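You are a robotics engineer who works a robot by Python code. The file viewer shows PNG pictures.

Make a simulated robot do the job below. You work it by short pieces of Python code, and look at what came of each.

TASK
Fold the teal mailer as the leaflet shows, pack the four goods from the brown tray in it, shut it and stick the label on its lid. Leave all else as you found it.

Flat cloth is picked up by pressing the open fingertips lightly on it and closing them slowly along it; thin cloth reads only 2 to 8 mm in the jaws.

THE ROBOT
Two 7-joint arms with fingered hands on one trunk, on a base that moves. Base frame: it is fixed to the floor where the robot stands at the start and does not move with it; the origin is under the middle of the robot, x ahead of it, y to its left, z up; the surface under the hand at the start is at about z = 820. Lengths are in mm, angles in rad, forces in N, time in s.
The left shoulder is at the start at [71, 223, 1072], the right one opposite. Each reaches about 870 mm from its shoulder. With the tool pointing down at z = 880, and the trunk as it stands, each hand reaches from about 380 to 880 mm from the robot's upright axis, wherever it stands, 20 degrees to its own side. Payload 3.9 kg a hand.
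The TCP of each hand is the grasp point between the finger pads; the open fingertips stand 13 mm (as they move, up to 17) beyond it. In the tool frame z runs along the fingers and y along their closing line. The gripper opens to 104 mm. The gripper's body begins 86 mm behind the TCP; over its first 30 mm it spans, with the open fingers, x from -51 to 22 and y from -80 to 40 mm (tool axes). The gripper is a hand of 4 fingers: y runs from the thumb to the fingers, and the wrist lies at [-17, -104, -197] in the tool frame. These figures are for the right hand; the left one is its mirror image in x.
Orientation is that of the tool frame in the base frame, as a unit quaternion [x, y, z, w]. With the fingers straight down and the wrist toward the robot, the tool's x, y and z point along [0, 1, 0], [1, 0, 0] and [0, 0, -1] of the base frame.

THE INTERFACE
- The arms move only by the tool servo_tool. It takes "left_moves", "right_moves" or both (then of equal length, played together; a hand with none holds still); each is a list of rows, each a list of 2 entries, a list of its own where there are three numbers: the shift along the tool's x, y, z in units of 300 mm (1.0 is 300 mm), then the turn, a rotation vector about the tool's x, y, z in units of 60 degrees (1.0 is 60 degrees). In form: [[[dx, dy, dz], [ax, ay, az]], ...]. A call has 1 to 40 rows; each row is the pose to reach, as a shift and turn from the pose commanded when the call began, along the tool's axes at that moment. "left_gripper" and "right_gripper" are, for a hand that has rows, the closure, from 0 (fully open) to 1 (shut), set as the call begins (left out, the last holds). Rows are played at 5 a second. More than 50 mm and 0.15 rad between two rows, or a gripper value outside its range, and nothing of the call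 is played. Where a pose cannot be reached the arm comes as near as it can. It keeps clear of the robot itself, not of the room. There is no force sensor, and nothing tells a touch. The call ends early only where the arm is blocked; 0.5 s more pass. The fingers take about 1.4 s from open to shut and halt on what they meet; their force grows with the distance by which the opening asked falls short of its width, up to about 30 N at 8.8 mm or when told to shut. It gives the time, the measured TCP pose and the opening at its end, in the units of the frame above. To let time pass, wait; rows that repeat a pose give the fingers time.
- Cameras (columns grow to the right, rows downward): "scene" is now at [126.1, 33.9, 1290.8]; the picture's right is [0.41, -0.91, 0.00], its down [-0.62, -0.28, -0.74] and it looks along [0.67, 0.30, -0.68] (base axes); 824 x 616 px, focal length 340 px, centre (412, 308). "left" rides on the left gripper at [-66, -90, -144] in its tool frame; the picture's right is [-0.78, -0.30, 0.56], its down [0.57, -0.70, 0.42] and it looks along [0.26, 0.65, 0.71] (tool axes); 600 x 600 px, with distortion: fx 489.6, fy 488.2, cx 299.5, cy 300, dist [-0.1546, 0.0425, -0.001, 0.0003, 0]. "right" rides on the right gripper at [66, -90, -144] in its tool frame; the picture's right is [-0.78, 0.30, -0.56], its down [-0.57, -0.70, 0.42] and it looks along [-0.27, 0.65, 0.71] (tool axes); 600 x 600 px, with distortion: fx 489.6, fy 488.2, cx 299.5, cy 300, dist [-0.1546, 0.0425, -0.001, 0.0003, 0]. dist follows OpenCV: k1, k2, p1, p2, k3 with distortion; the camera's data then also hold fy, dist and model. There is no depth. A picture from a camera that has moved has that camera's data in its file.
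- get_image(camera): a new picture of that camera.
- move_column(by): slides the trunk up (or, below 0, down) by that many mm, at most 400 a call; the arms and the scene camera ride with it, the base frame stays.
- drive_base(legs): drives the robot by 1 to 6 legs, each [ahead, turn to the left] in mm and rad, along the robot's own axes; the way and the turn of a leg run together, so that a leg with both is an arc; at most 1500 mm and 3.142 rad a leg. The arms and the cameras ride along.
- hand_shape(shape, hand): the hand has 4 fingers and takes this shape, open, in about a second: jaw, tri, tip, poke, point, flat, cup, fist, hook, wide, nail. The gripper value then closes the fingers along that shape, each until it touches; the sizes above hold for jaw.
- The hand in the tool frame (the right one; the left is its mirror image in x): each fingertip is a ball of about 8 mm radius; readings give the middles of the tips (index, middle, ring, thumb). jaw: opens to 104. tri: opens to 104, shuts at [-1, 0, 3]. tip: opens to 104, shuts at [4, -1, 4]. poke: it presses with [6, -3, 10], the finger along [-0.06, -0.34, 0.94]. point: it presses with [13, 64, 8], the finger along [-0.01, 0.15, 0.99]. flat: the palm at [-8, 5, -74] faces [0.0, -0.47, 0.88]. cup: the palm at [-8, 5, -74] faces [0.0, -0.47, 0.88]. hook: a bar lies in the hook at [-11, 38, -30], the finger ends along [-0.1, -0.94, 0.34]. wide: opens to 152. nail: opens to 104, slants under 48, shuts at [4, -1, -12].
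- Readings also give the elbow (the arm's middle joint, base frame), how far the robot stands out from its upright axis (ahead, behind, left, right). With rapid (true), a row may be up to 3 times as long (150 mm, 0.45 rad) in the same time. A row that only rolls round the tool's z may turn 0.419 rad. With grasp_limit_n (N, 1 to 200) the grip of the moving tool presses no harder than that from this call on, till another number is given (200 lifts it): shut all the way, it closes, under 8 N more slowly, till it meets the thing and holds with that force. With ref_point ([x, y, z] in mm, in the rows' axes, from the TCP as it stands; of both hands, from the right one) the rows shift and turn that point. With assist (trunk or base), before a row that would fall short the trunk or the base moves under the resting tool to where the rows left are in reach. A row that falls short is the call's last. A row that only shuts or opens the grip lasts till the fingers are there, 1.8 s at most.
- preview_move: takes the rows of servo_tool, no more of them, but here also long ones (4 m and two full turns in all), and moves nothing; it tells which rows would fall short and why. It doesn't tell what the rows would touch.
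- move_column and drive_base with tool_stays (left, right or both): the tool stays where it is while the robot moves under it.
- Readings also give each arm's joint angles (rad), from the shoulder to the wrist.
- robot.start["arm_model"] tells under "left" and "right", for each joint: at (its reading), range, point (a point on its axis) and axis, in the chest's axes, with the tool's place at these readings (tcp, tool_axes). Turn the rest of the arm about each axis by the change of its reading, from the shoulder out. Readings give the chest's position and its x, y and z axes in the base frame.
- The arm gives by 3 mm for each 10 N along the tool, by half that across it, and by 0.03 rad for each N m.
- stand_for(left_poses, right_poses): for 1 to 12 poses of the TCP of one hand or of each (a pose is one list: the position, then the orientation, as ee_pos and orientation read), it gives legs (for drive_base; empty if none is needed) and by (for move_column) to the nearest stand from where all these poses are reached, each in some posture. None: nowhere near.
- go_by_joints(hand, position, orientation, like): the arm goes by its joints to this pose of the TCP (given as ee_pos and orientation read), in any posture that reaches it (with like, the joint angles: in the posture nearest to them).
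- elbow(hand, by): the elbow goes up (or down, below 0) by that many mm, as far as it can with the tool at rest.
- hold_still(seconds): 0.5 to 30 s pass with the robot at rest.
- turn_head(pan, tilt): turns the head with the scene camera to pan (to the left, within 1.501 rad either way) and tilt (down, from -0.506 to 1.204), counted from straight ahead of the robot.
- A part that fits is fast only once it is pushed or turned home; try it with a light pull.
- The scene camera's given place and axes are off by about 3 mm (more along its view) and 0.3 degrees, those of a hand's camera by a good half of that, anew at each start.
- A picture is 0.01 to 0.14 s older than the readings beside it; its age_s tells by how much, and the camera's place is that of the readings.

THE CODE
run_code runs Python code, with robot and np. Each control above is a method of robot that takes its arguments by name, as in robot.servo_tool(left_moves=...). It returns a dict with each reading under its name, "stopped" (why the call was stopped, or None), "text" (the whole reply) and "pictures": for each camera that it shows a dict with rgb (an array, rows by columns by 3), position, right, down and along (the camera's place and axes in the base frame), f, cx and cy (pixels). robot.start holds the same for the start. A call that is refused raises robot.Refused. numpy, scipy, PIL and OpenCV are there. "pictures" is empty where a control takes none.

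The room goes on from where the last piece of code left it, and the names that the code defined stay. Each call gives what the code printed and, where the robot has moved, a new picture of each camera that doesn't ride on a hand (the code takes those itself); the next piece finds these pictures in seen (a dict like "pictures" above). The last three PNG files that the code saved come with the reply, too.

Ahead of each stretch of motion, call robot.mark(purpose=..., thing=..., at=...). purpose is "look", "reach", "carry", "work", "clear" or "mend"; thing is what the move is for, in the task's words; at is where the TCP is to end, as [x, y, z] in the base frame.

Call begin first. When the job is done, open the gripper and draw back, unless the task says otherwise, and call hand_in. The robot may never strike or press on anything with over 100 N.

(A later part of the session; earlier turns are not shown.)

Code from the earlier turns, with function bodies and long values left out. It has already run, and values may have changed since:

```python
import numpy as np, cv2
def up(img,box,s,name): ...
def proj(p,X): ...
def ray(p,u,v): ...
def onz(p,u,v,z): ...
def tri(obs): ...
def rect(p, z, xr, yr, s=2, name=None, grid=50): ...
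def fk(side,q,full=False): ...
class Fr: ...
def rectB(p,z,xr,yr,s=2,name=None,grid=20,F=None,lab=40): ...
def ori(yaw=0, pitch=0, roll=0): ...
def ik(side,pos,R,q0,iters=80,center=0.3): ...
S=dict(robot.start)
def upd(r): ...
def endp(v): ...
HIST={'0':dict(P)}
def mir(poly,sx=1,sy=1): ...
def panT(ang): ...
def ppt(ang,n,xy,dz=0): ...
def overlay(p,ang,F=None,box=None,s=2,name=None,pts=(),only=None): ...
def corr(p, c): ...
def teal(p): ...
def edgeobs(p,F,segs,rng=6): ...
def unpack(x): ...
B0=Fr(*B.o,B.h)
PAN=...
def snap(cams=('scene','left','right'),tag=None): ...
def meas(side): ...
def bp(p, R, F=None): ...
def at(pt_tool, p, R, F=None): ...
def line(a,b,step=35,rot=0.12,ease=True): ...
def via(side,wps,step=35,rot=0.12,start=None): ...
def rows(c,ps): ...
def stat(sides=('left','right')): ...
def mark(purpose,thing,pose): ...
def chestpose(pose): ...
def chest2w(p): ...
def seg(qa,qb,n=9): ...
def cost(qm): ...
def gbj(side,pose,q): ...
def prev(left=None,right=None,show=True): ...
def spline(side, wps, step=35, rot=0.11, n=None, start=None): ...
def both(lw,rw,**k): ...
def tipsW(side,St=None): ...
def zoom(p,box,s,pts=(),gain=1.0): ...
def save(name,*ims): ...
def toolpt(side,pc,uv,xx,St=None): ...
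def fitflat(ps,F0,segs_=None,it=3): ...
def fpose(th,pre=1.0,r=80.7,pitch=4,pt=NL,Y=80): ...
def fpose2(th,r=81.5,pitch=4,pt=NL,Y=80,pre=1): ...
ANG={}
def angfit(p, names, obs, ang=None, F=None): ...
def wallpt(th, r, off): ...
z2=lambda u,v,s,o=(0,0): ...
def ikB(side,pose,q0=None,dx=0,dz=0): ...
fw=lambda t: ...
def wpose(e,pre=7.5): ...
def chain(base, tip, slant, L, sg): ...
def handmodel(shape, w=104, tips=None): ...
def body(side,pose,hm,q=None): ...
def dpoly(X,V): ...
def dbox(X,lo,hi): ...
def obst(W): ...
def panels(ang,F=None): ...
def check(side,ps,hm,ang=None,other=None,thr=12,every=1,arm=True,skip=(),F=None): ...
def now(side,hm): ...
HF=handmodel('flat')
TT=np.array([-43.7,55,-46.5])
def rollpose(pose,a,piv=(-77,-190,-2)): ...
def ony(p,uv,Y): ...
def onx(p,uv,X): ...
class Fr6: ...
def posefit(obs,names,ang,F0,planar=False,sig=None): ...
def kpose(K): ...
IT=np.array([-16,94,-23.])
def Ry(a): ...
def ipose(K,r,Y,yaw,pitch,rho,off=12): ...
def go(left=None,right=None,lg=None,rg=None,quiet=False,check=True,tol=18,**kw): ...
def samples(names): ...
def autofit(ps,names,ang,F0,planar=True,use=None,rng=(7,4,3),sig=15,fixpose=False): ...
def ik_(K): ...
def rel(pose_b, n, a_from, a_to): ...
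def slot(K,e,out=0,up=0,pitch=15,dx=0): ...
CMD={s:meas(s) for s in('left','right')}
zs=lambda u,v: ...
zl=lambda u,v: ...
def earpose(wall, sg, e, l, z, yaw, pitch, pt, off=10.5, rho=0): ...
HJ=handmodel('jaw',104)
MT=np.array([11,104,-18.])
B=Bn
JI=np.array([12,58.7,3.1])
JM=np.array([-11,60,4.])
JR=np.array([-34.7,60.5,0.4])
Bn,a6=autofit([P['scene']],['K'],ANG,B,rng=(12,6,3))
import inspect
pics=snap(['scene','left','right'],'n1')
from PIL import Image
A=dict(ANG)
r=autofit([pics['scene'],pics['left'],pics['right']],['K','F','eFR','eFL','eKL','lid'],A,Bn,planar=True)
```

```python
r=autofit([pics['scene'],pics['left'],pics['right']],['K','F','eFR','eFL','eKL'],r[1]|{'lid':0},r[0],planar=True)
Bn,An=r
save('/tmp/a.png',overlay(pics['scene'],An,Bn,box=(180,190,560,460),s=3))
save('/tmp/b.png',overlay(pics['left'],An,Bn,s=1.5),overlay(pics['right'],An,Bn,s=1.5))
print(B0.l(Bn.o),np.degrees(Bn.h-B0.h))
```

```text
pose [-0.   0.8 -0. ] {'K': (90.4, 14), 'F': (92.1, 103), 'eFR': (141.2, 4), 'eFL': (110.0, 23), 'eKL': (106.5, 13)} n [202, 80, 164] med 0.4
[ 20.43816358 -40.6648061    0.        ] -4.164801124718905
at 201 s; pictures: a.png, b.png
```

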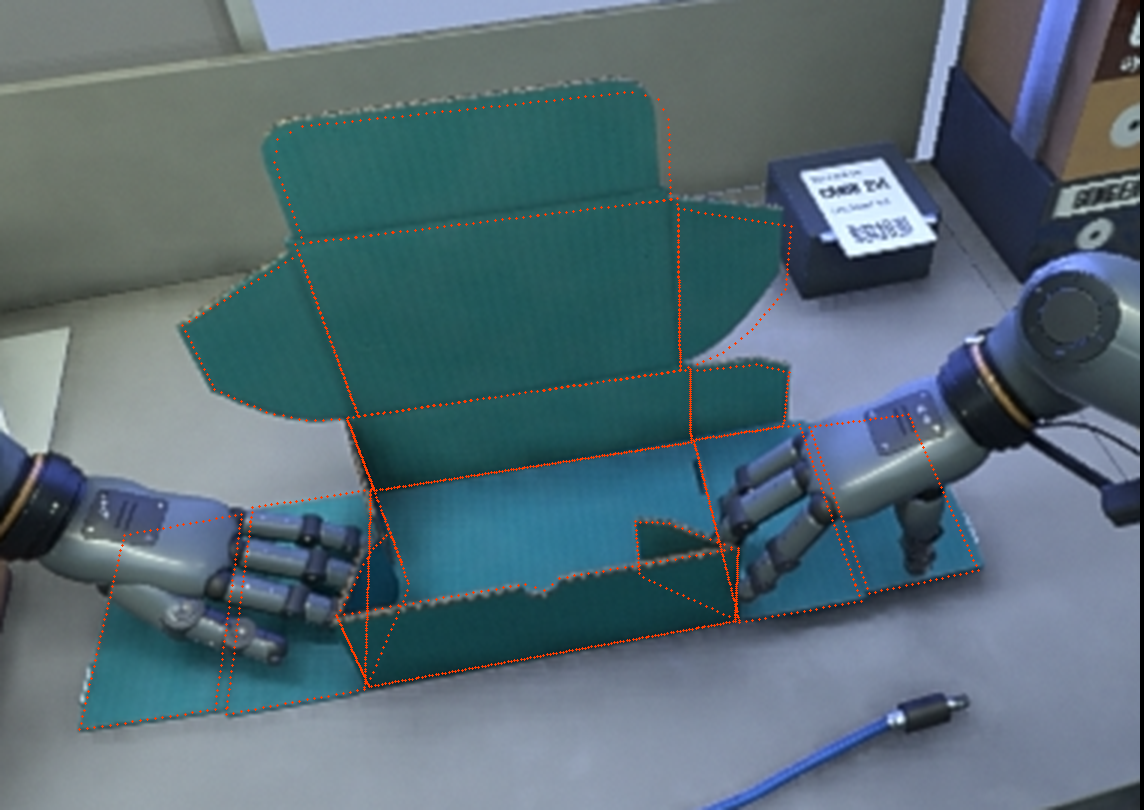

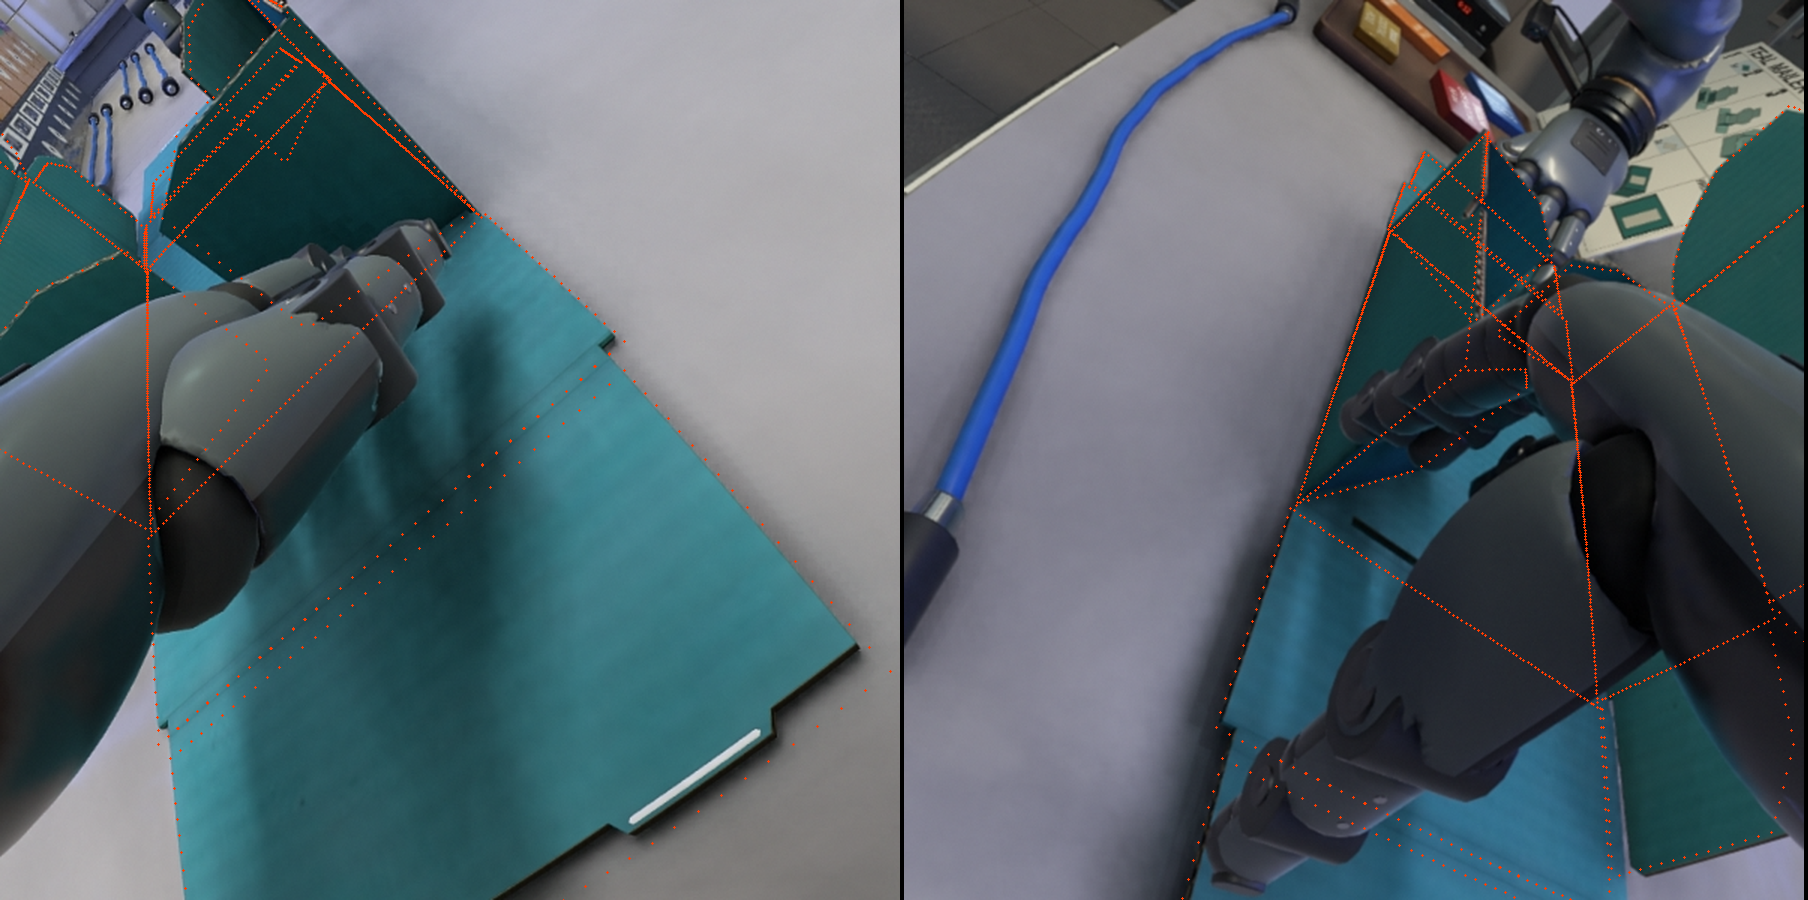

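```python
Bold=B; B=Bn
for s in ['left','right']:
    print(s, np.round([B.l(t) for t in tipsW(s)],0).tolist())
    p,R=meas(s); print(np.round(B.l(p),1), np.round(B.R.T@R,2).tolist())
stat()
print({k:(v if not isinstance(v,(dict,str)) else '...') for k,v in S.items()})
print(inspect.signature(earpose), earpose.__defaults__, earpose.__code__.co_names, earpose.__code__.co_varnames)
for e,l,z,yaw,pitch,pt in [(0,58,50,90,16,JI),(30,60,50,90,15,JI),(60,62,50,88,13,JI),(88,60,50,85,10,JM),(112,58,50,75,10,JM),(129,58,50,65,10,JM)]:
    p,R=earpose(1,-1,e,l,z,yaw,pitch,pt)
    print(e,np.round(B.l(p)),[np.round(B.l(p+R@t)).tolist() for t in (JI,JM,JR,np.array([0,-60,1.]))])
```

```text
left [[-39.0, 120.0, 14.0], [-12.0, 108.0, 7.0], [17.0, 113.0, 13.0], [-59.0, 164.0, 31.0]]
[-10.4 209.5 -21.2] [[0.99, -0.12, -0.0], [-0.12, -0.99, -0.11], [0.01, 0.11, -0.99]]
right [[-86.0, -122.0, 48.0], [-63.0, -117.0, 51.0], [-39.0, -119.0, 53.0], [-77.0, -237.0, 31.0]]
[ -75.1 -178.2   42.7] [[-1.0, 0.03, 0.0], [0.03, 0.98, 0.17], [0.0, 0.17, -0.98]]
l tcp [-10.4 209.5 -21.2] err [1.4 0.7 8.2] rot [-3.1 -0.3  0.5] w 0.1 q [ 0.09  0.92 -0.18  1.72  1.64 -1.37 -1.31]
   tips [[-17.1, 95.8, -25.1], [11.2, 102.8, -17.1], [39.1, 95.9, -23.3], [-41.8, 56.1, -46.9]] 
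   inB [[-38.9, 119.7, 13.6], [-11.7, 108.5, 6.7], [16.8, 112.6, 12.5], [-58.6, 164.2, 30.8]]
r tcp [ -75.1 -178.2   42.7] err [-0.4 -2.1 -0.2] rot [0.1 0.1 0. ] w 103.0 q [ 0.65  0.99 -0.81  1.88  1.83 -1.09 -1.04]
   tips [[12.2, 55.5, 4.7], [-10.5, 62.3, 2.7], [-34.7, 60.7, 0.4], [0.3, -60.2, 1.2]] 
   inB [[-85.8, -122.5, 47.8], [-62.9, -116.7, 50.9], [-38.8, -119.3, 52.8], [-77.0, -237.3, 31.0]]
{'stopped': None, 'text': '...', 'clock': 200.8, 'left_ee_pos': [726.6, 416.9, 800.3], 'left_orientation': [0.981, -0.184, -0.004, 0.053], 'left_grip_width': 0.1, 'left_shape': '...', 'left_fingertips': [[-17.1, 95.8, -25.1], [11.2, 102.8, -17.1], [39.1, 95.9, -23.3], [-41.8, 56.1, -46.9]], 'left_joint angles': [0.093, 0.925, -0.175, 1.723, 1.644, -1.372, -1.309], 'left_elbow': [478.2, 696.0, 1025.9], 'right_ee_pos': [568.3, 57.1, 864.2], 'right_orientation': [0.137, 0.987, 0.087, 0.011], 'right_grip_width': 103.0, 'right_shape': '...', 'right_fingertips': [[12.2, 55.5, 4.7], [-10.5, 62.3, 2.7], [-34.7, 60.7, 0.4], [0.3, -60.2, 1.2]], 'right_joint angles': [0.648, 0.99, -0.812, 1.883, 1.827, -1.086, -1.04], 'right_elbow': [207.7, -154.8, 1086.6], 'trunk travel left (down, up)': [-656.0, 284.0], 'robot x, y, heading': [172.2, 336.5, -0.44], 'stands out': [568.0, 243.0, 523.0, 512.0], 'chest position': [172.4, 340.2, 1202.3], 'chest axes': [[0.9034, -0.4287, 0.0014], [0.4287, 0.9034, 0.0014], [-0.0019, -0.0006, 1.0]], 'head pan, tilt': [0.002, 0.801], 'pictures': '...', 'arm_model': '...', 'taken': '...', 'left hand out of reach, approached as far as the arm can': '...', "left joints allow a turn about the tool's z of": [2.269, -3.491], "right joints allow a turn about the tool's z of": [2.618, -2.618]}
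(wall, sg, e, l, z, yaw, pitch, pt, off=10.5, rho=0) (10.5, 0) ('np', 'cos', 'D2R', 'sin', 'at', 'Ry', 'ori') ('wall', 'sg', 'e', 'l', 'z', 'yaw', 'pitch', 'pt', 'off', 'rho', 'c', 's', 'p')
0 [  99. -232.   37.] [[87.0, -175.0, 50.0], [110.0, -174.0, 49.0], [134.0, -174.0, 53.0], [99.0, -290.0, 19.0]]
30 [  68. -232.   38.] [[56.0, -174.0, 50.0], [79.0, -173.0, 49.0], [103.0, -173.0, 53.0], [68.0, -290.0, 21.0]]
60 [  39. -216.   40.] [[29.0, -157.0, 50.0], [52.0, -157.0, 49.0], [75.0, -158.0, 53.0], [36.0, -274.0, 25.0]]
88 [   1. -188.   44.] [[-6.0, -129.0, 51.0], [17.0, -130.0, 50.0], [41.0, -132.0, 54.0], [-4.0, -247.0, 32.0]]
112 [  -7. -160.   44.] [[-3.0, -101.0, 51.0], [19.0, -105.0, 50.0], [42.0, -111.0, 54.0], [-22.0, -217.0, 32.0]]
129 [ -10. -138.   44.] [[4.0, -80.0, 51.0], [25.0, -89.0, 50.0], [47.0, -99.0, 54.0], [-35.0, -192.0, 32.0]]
at 201 s; pictures: none, as the robot has not moved
```

```python
ANG.update({'F':91,'K':90,'eFL':78,'eKL':88,'eFR':97,'eKR':0,'wR':0})
CMDL_old=CMD['left']
lw=[bp((-12,222,10),ori(-94,3)),bp((-25,235,75),ori(-85,3))]
rw=[bp((-72,-225,46),ori(92,11)),bp((-45,-265,48),ori(90,13))]
print(np.round(B.R.T@ori(-94,3),2) if False else '', np.round(B.R.T@lw[0][1],2))
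L,R_=both(lw,rw)
print(len(L),len(R_))
for a,b in zip(L,R_): print(np.round(B.l(a[0])),np.round(B.l(b[0])))
prev(L,R_)
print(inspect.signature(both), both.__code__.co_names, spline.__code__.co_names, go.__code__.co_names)
print(type(HF),type(HJ), HJ.keys() if isinstance(HJ,dict) else np.shape(HJ))
```

```text
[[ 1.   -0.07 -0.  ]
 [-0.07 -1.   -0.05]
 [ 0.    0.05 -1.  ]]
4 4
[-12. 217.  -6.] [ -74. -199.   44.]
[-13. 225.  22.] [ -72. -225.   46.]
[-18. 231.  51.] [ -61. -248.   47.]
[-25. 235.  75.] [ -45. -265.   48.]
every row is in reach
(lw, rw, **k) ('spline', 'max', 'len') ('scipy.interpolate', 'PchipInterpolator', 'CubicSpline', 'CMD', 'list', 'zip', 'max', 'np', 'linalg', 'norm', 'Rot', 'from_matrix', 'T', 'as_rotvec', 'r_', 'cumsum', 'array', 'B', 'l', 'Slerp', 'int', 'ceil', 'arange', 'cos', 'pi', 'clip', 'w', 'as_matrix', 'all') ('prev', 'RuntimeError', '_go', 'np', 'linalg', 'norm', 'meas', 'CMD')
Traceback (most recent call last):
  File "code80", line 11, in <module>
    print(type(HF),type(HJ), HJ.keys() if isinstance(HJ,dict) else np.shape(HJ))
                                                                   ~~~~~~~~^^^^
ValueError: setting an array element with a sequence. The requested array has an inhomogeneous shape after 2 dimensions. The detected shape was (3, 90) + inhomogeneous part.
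at 201 s; pictures: scene
```

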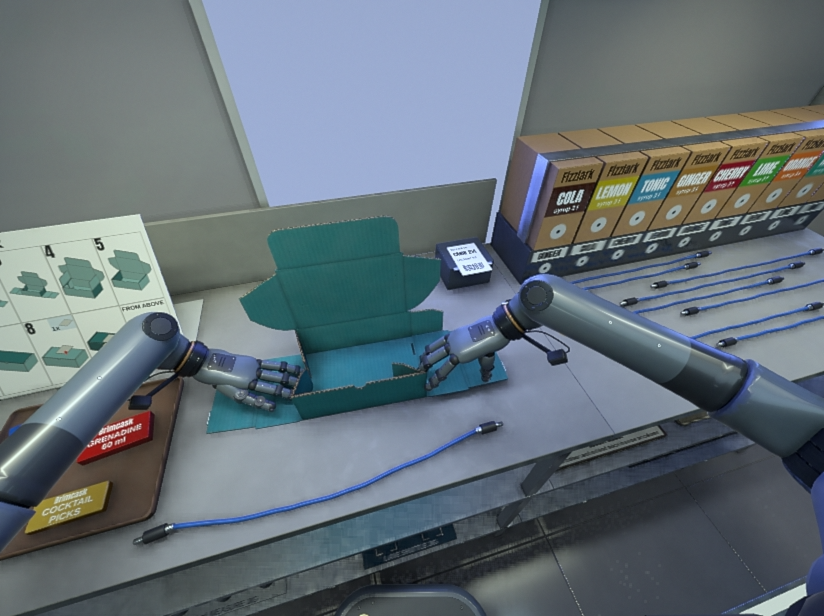

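```python
Rr=spline('right',[bp((-72,-225,46),ori(92,11)),bp((-40,-268,48),ori(90,13)),bp((10,-275,46),ori(90,15))],n=6)
Ll=[CMD['left']]*2+spline('left',[bp((-12,220,12),ori(-94,3)),bp((-35,225,80),ori(-75,2))],n=4)
print(check('right',Rr,HJ,ang=ANG,thr=8))
mark('clear','teal mailer right front ear',Rr[-1])
go(left=Ll,right=Rr)
upd(robot.hand_shape(shape='jaw',hand='left'))
pics=snap(['scene','left','right'],'n2')
r=autofit([pics['scene'],pics['left'],pics['right']],['K','F','eFR','eFL','eKL'],ANG,B,planar=True)
save('/tmp/a.png',overlay(pics['scene'],r[1],r[0],box=(180,190,560,460),s=3))
save('/tmp/b.png',overlay(pics['left'],r[1],r[0],s=1.5),overlay(pics['right'],r[1],r[0],s=1.5))
```

```text
right jm 0.58 {}
None
l tcp [-35.  224.6  81.4] err [-0.  -0.4  1.4] rot [-0.1  0.2  0.1] w 0.1 q [-0.18  1.08  0.13  2.14  1.58 -1.26 -0.74]
   tips [[-17.1, 95.8, -25.1], [10.3, 105.8, -18.9], [38.7, 97.6, -23.6], [-41.8, 56.1, -46.9]] 
   inB [[-26.8, 128.6, 110.0], [2.3, 125.8, 104.0], [27.6, 141.3, 108.3], [-61.1, 161.3, 130.4]]
r tcp [  11.1 -272.2   45.3] err [ 1.1  2.8 -0.7] rot [-0.1 -0.   0.2] w 101.0 q [ 0.81  0.83 -0.72  1.27  2.01 -1.39 -1.42]
   tips [[11.7, 59.5, 3.3], [-10.3, 60.1, 4.3], [-34.7, 60.7, 0.4], [0.3, -60.2, 1.2]] 
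   inB [[-0.8, -213.9, 57.4], [21.2, -213.0, 56.6], [45.6, -213.3, 60.5], [11.1, -330.0, 28.6]]
pose [-1.2 -4.5 -0.5] {'K': (89.9, 5), 'F': (93.3, 115), 'eFR': (104.7, 12), 'eFL': (95.6, 5), 'eKL': (94.8, 19)} n [295, 180, 102] med 0.37
at 203 s; pictures: scene, a.png, b.png
```

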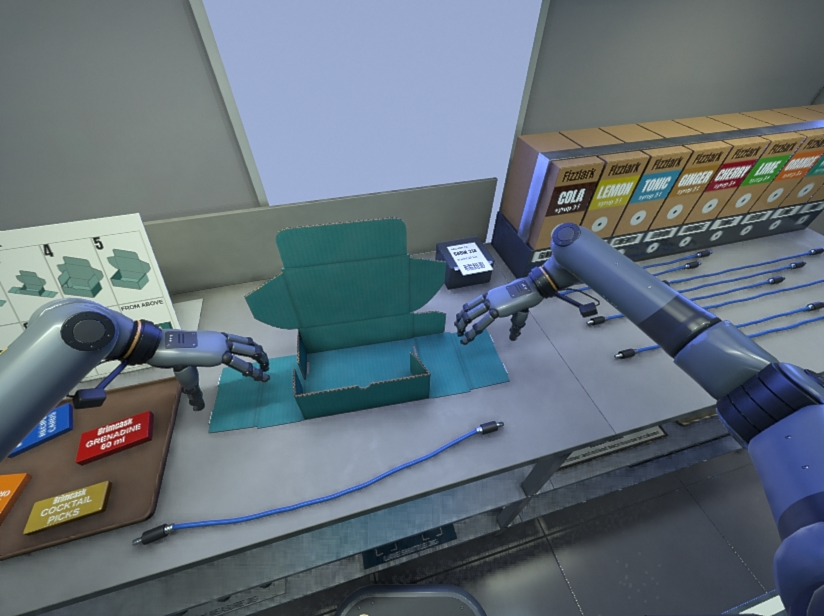

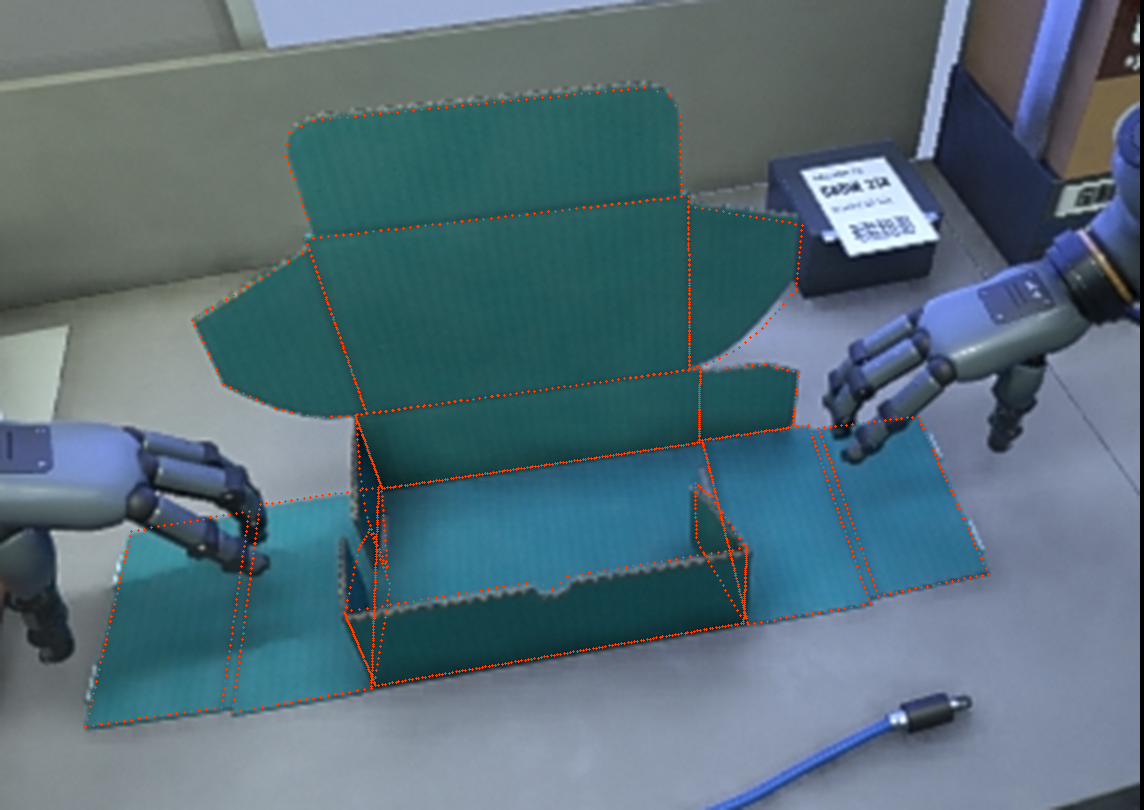

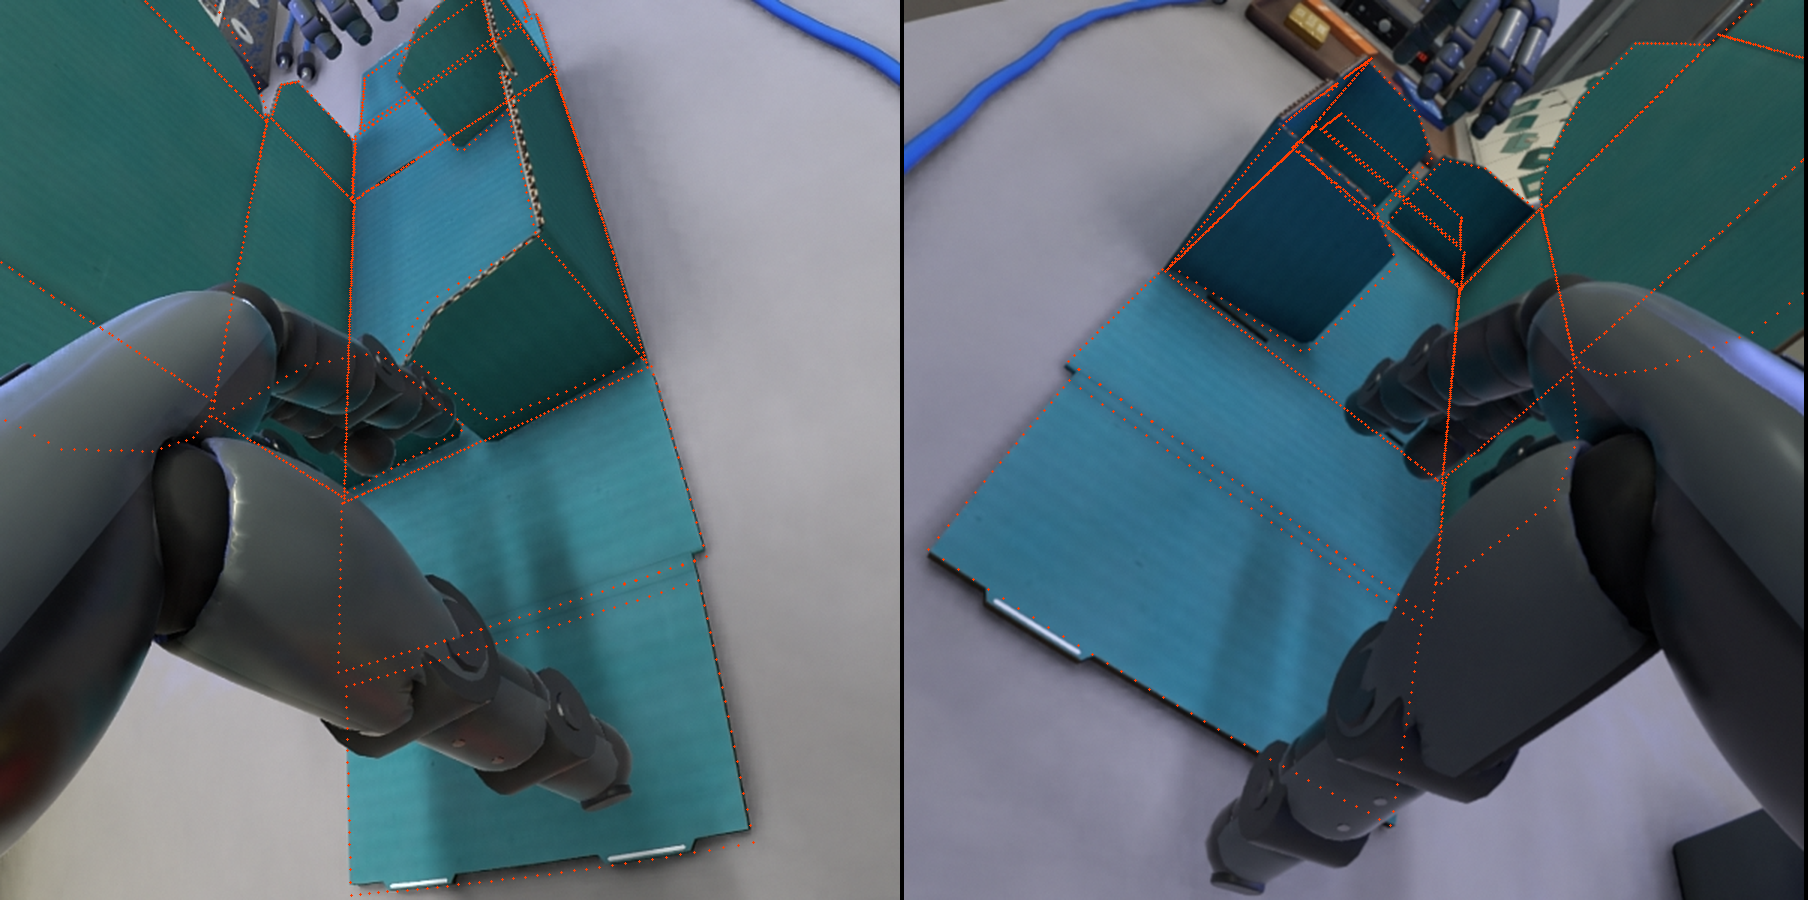

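```python
B=r[0]; ANG.update({'F':93,'K':90,'eFR':104,'eFL':86,'eKL':90})
HY=10
Ll=spline('left',[bp((-50,185,112),ori(-58,0)),bp((-68,80,122),ori(-18,-3)),bp((-72,HY+4,98),ori(0,-5)),bp((-72,HY,55),ori(0,-5)),bp((-72,HY,16),ori(0,-5))],step=38,rot=0.13)
Ll+= [bp((-72,HY,6),ori(0,-5)),bp((-72,HY,-1),ori(0,-5))]
RE=[(0,58,50,90,16,JI),(30,60,50,90,15,JI),(60,62,50,88,13,JI),(88,60,50,85,10,JM),(112,58,50,75,10,JM),(129,58,50,65,10,JM)]
e0=earpose(1,-1,*RE[0],off=17)
Rr=spline('right',[bp((70,-274,42),ori(90,16)),bp((106,-266,38),ori(90,16)),e0],n=len(Ll))
HJL=HJ
check('left',Ll,HJ,ang=ANG,thr=10); check('right',Rr,HJ,ang=ANG,thr=10)
print(len(Ll)); prev(Ll,Rr)
```

```text
left jm -38.06 {'table': (-16, 'm2', 14), 'base': (-8, 'i2', 13), 'F': (3, 'palm', 14)}
right jm -19.51 {'eKR': (5, 'i1', 14)}
15
right hand would fall short: row 9, 10, 11, 12, 13, 14, 15 (row 9: the arm is stretched; short by 11.0 mm and 0.0 rad; the last pose is in reach with the trunk moved by -50.0 mm; with assist the robot looks for a place from which the rows are in reach)
at 203 s; pictures: scene
```

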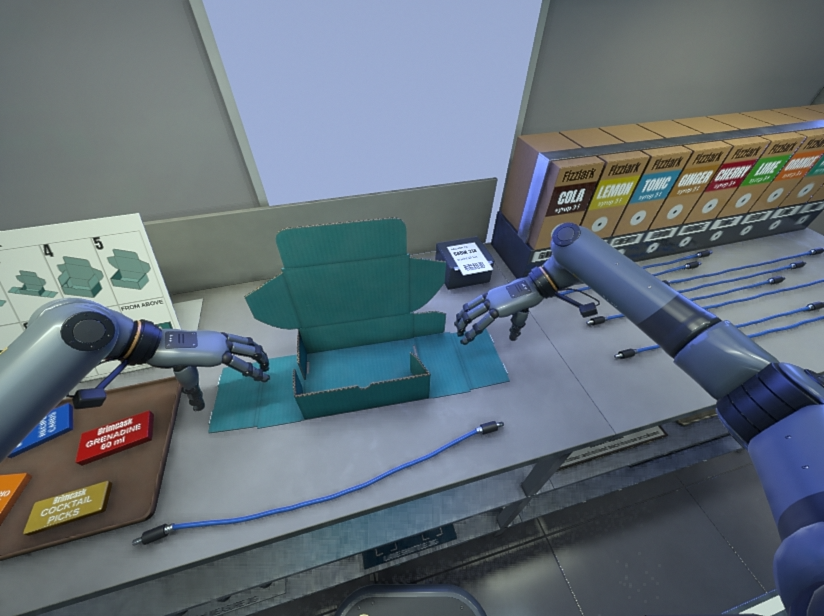

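```python
mark('reach','teal mailer right rear ear',e0)
upd(robot.drive_base(legs=[[0,0.19]],tool_stays='both'))
for s in ('left','right'): CMD[s]=meas(s)
stat(); print(S['robot x, y, heading'],S['stopped'])
pics=snap(['scene','left','right'],'n3')
r=autofit([pics['scene'],pics['left'],pics['right']],['K','F','eFR','eFL','eKL'],ANG,B,planar=True)
save('/tmp/a.png',overlay(pics['scene'],r[1],r[0],box=(230,190,610,460),s=3))
```

```text
l tcp [-35.6 229.9  80.2] err [0. 0. 0.] rot [0. 0. 0.] w 103.9 q [ 0.21  0.99 -0.22  2.04  1.51 -1.31 -0.72]
   tips [[-11.8, 58.8, 2.0], [10.8, 59.7, 3.3], [35.4, 59.6, -0.1], [-0.2, -59.9, 0.0]] 
   inB [[-30.7, 170.1, 80.0], [-8.7, 175.4, 78.6], [14.9, 182.4, 81.9], [-52.3, 287.4, 78.4]]
r tcp [  14.4 -267.1   45.5] err [0. 0. 0.] rot [0. 0. 0.] w 101.0 q [ 0.57  1.12 -0.6   1.46  2.13 -1.3  -1.43]
   tips [[11.7, 59.5, 3.3], [-10.3, 60.1, 4.3], [-34.7, 60.7, 0.4], [0.3, -60.2, 1.2]] 
   inB [[1.8, -208.9, 57.6], [23.8, -207.8, 56.8], [48.2, -207.8, 60.7], [14.9, -324.9, 28.8]]
[176.2, 342.8, -0.252] None
pose [ 0.2  0.5 -0.2] {'K': (89.8, 5), 'F': (93.1, 115), 'eFR': (56.2, 16), 'eFL': (96.7, 5), 'eKL': (96.6, 18)} n [287, 161, 115] med 0.47
at 206 s; pictures: scene, a.png
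```

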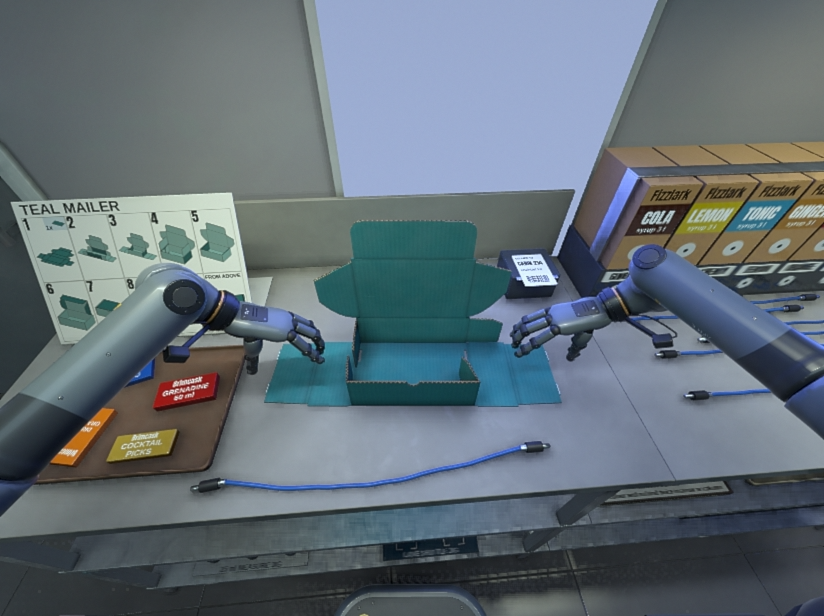

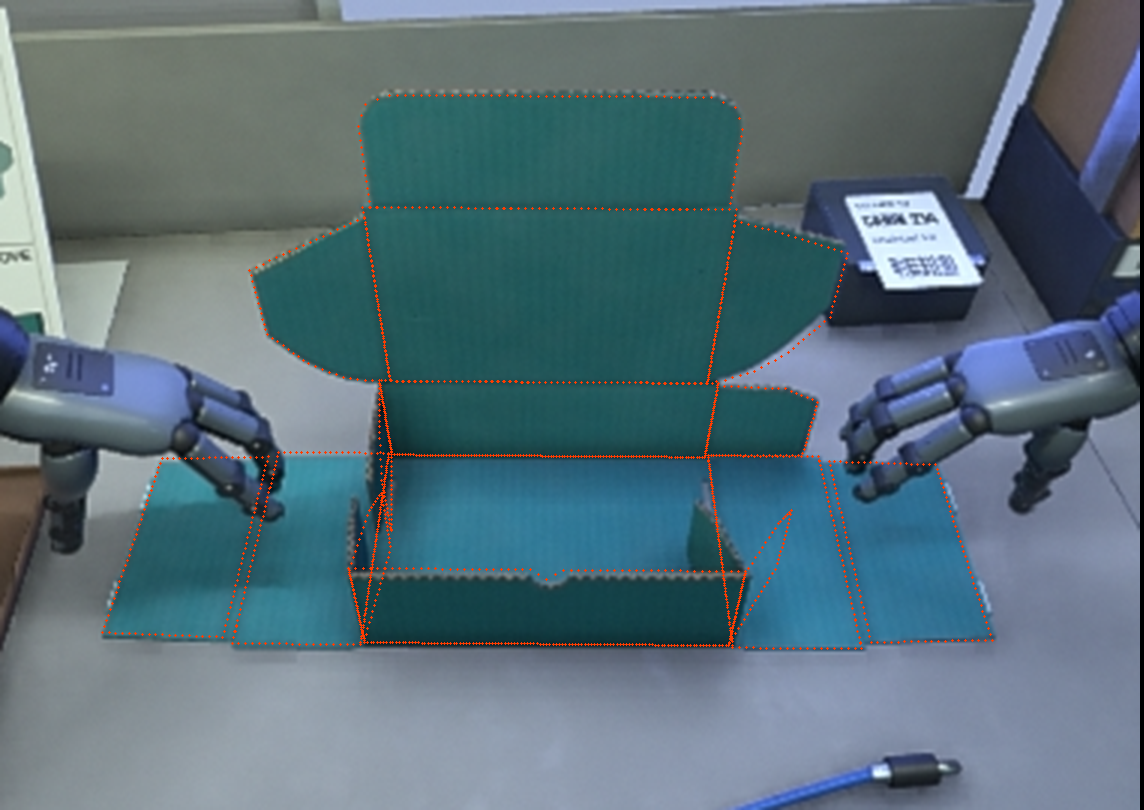

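```python
B=r[0]
Ll=spline('left',[bp((-50,185,112),ori(-58,0)),bp((-68,80,122),ori(-18,-3)),bp((-72,HY+4,98),ori(0,-5)),bp((-72,HY,55),ori(0,-5)),bp((-72,HY,16),ori(0,-5))],step=38,rot=0.13)
Ll+= [bp((-72,HY,6),ori(0,-5)),bp((-72,HY,-1),ori(0,-5))]
RE=[(0,58,50,84,16,JI),(30,60,50,86,15,JI),(60,62,50,86,13,JI),(88,60,50,85,10,JM),(112,58,50,75,10,JM),(129,58,50,65,10,JM)]
e0=earpose(1,-1,*RE[0],off=17)
Rr=spline('right',[bp((66,-270,42),ori(88,16)),bp((100,-262,38),ori(85,16)),e0],n=len(Ll))
check('left',Ll,HJ,ang=ANG,thr=10); check('right',Rr,HJ,ang=ANG,thr=10)
mark('reach','teal mailer right rear ear',e0)
go(left=Ll,right=Rr)
pics=snap(['scene','left','right'],'n4')
r=autofit([pics['scene'],pics['left'],pics['right']],['K','F','eKR'],ANG,B,planar=True)
save('/tmp/a.png',overlay(pics['scene'],r[1],r[0],box=(230,190,610,460),s=3))
save('/tmp/b.png',overlay(pics['left'],r[1],r[0],s=1.5),overlay(pics['right'],r[1],r[0],s=1.5))
```

```text
left jm 0.09 {'table': (-16, 'm2', 14), 'base': (-8, 'i2', 13), 'F': (3, 'palm', 14)}
right jm 0.58 {'eKR': (4, 'i1', 13)}
l tcp [-70.8  11.6  13.1] err [ 1.2  1.6 14.1] rot [ 0.2 -4.   0.3] w 102.9 q [ 0.41  0.5  -1.08  2.06 -0.   -1.56  1.25]
   tips [[-11.8, 58.8, 2.0], [11.1, 58.6, 2.2], [35.4, 59.6, -0.1], [-0.2, -59.9, 0.0]] 
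   inB [[-12.0, 0.0, 10.0], [-12.3, 22.9, 9.9], [-11.4, 47.2, 12.2], [-130.7, 11.1, 14.1]]
r tcp [  99.6 -234.9   37.5] err [-0.3 -1.5  0.7] rot [-0.2  0.1  0.3] w 101.0 q [ 0.79  0.87 -0.67  1.1   2.03 -1.28 -1.4 ]
   tips [[11.7, 59.5, 3.3], [-10.3, 60.1, 4.3], [-34.7, 60.7, 0.4], [0.3, -60.2, 1.2]] 
   inB [[93.8, -175.9, 50.5], [115.8, -177.2, 49.6], [140.0, -180.1, 53.5], [93.5, -292.2, 19.9]]
pose [-1.3 -1.5  0.3] {'K': (89.7, 7), 'F': (90.5, 35), 'eKR': (1.4, 23)} n [244, 53, 59] med 0.34
at 210 s; pictures: scene, a.png, b.png
```

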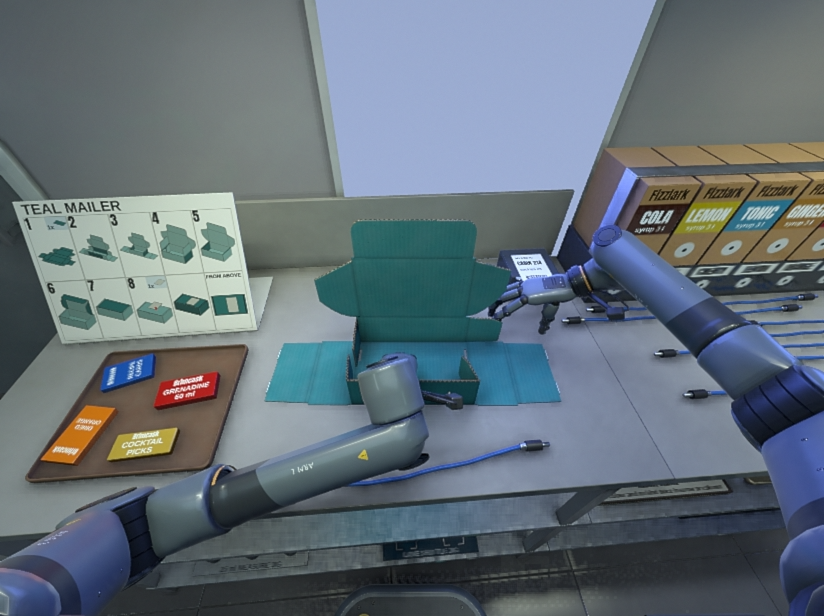

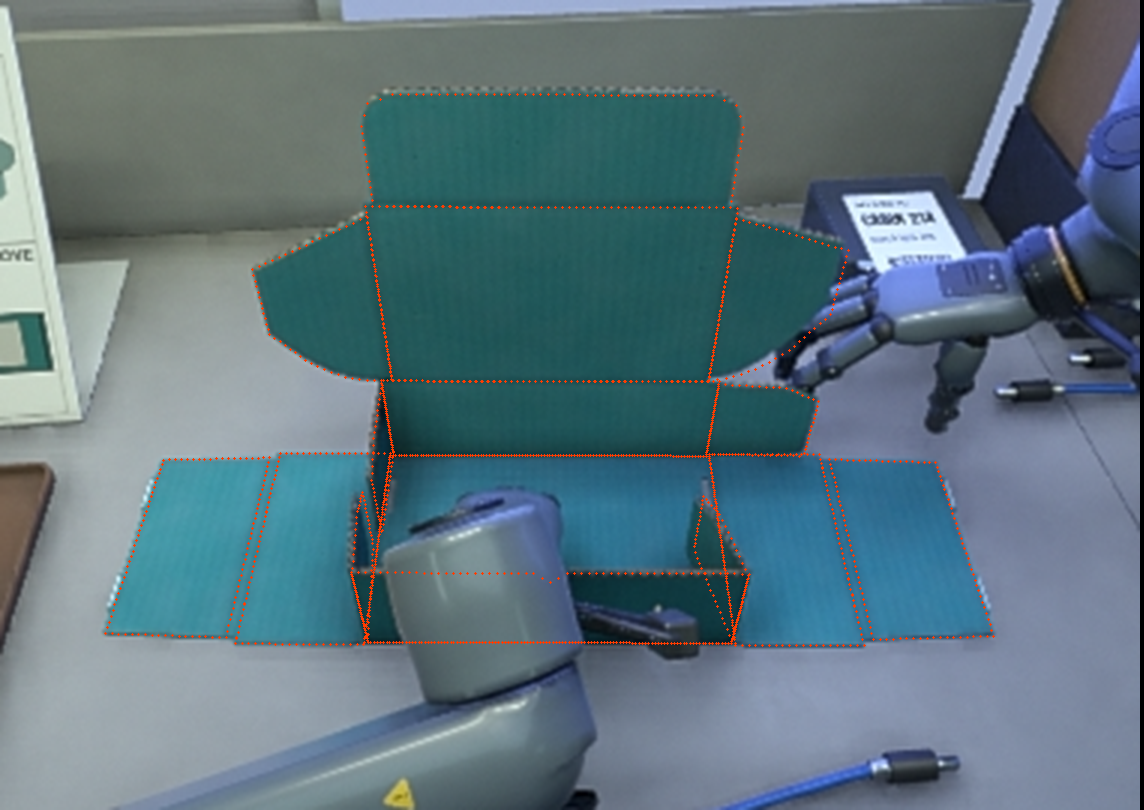

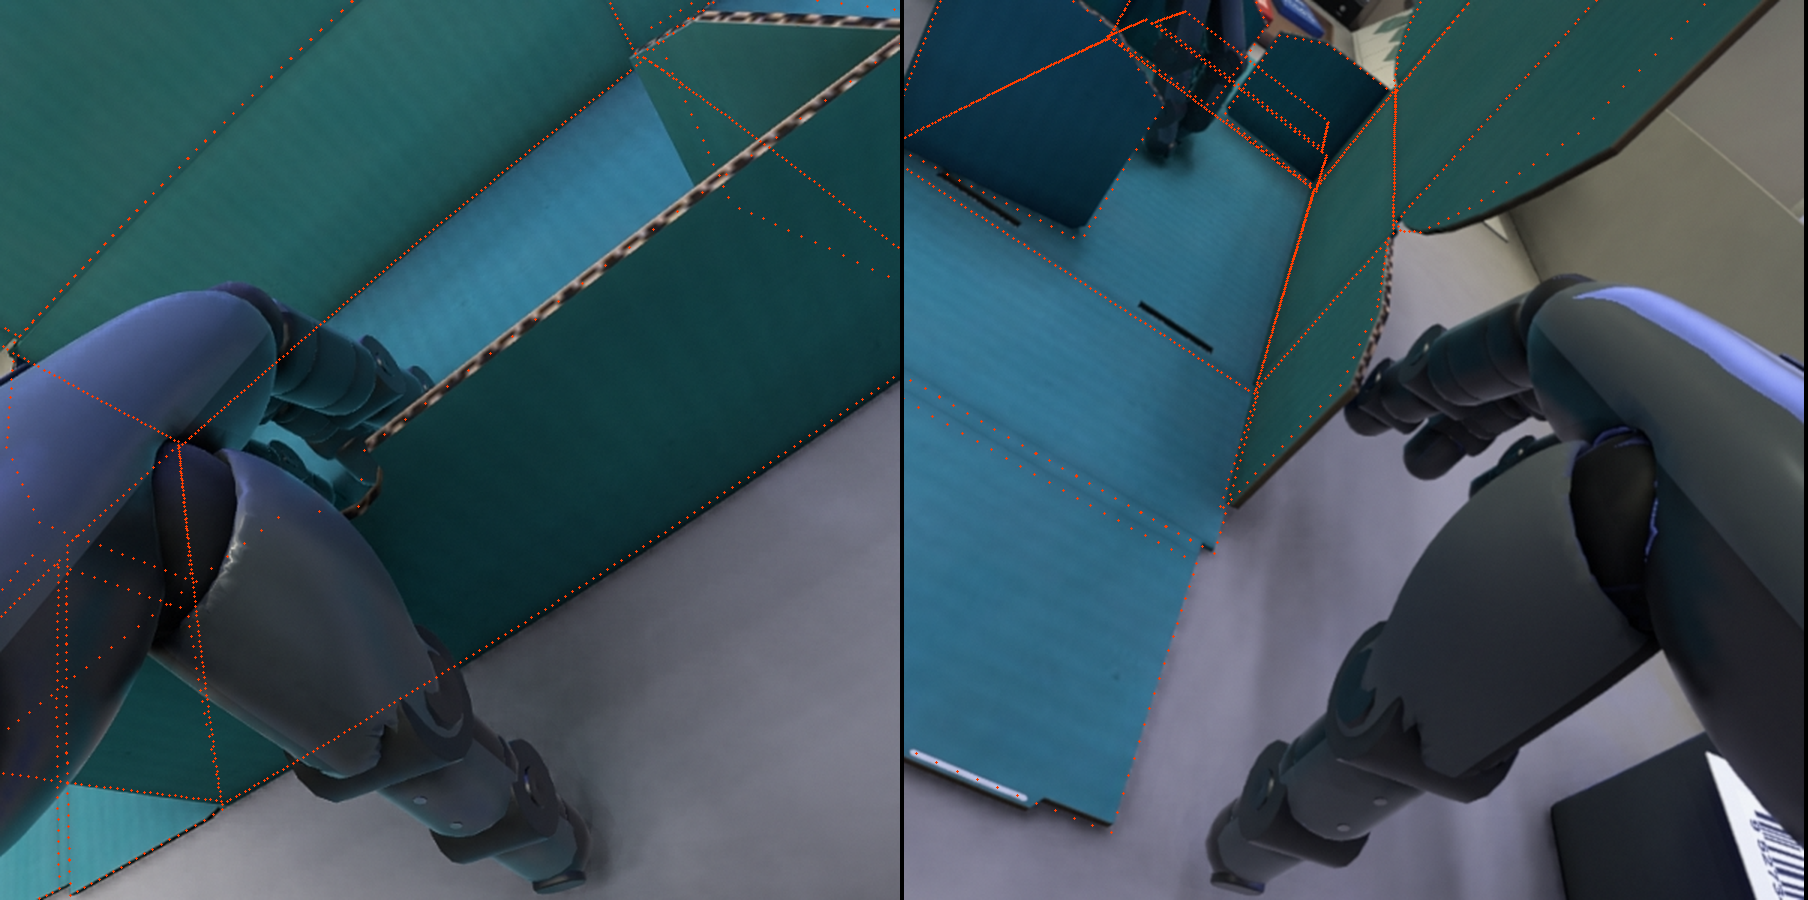

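```python
B=r[0]; ANG['F']=91
RE=[(0,58,50,84,16,JI),(30,60,50,86,15,JI),(60,62,50,86,13,JI),(88,54,50,83,10,JM),(112,48,50,70,10,JM),(134,50,50,56,10,JM)]
W=[earpose(1,-1,*x) for x in RE]
for x,(p,R) in zip(RE,W):
    print(x[0],np.round(B.l(p)),[np.round(B.l(p+R@t)).tolist() for t in (JI,JM,JR,np.array([0,-60,1.]))])
    a=dict(ANG);a['eKR']=x[0]
    check('right',[(p,R)],HJ,ang=a,thr=10,other=now('left',HJ))
Rr=spline('right',W,step=24,rot=0.1)
print(len(Rr)); prev(None,Rr)
```

```text
0 [  93. -233.   37.] [[87.0, -175.0, 50.0], [111.0, -176.0, 49.0], [134.0, -179.0, 53.0], [87.0, -291.0, 19.0]]
right jm 0.7 {'eKR': (-2, 'i1', 0)}
30 [  64. -233.   38.] [[56.0, -174.0, 50.0], [79.0, -175.0, 49.0], [103.0, -177.0, 53.0], [60.0, -290.0, 21.0]]
right jm 0.73 {'eKR': (0, 'i2', 0)}
60 [  36. -216.   40.] [[29.0, -157.0, 50.0], [52.0, -157.0, 49.0], [75.0, -159.0, 53.0], [32.0, -274.0, 25.0]]
right jm 0.82 {'eKR': (-1, 'i2', 0)}
88 [   5. -188.   44.] [[0.0, -128.0, 51.0], [23.0, -130.0, 50.0], [47.0, -133.0, 54.0], [-2.0, -246.0, 32.0]]
right jm 0.75 {'eKR': (-2, 'i2', 0)}
112 [  -2. -161.   44.] [[6.0, -102.0, 51.0], [29.0, -109.0, 50.0], [51.0, -117.0, 54.0], [-22.0, -217.0, 32.0]]
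right jm 0.56 {'eFR': (2, 'i1', 0), 'eKR': (0, 'r2', 0)}
134 [  -9. -133.   44.] [[14.0, -78.0, 51.0], [34.0, -90.0, 50.0], [53.0, -103.0, 54.0], [-42.0, -182.0, 32.0]]
right jm 0.4 {'eKR': (-4, 'r2', 0)}
10
every row is in reach
at 210 s; pictures: scene
```

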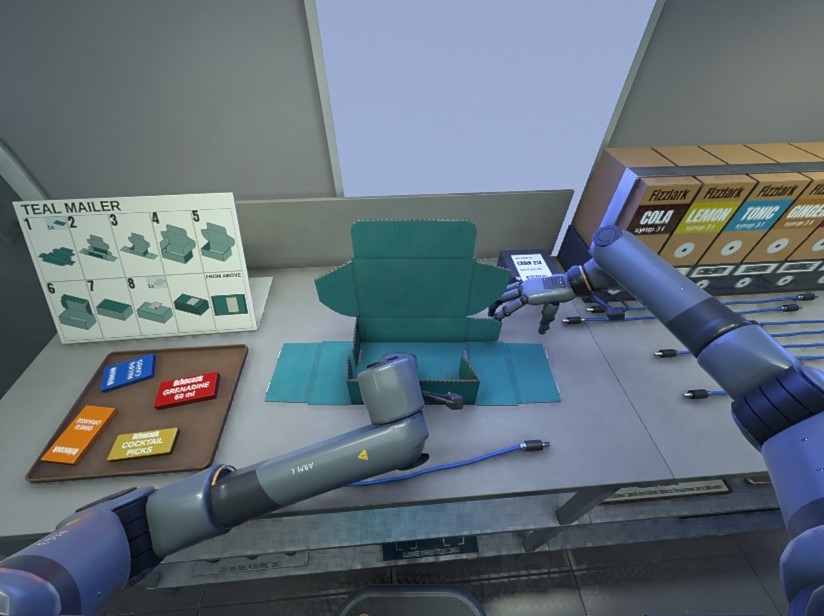

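```python
RE[-1]=(133,50,50,53,10,JM)
W=[earpose(1,-1,*x) for x in RE]
Rr=spline('right',W,step=24,rot=0.1)
mark('work','teal mailer right rear ear',Rr[-1])
go(right=Rr)
pics=snap(['scene','left','right'],'n5')
a=dict(ANG);a['eKR']=135
r=autofit([pics['scene'],pics['left'],pics['right']],['K','F','eKR'],a,B,planar=True)
save('/tmp/a.png',overlay(pics['scene'],r[1],r[0],box=(230,190,610,460),s=3))
save('/tmp/b.png',overlay(pics['left'],r[1],r[0],s=1.5),overlay(pics['right'],r[1],r[0],s=1.5))
```

```text
r tcp [ -10.3 -133.6   44.9] err [ 1.2 -1.7  1.3] rot [ 0.4 -0.3 -0.3] w 101.1 q [ 0.41  1.2  -0.83  2.14  1.05 -0.59  0.04]
   tips [[11.7, 59.5, 3.3], [-10.3, 60.1, 4.3], [-34.7, 60.7, 0.4], [0.3, -60.2, 1.2]] 
   inB [[16.2, -79.5, 52.4], [34.2, -92.3, 51.6], [53.5, -107.2, 55.5], [-46.3, -180.4, 32.7]]
pose [0.8 0.1 0.1] {'K': (86.4, 9), 'F': (91.2, 51), 'eKR': (137.7, 3)} n [215, 41, 85] med 0.35
at 213 s; pictures: scene, a.png, b.png
```

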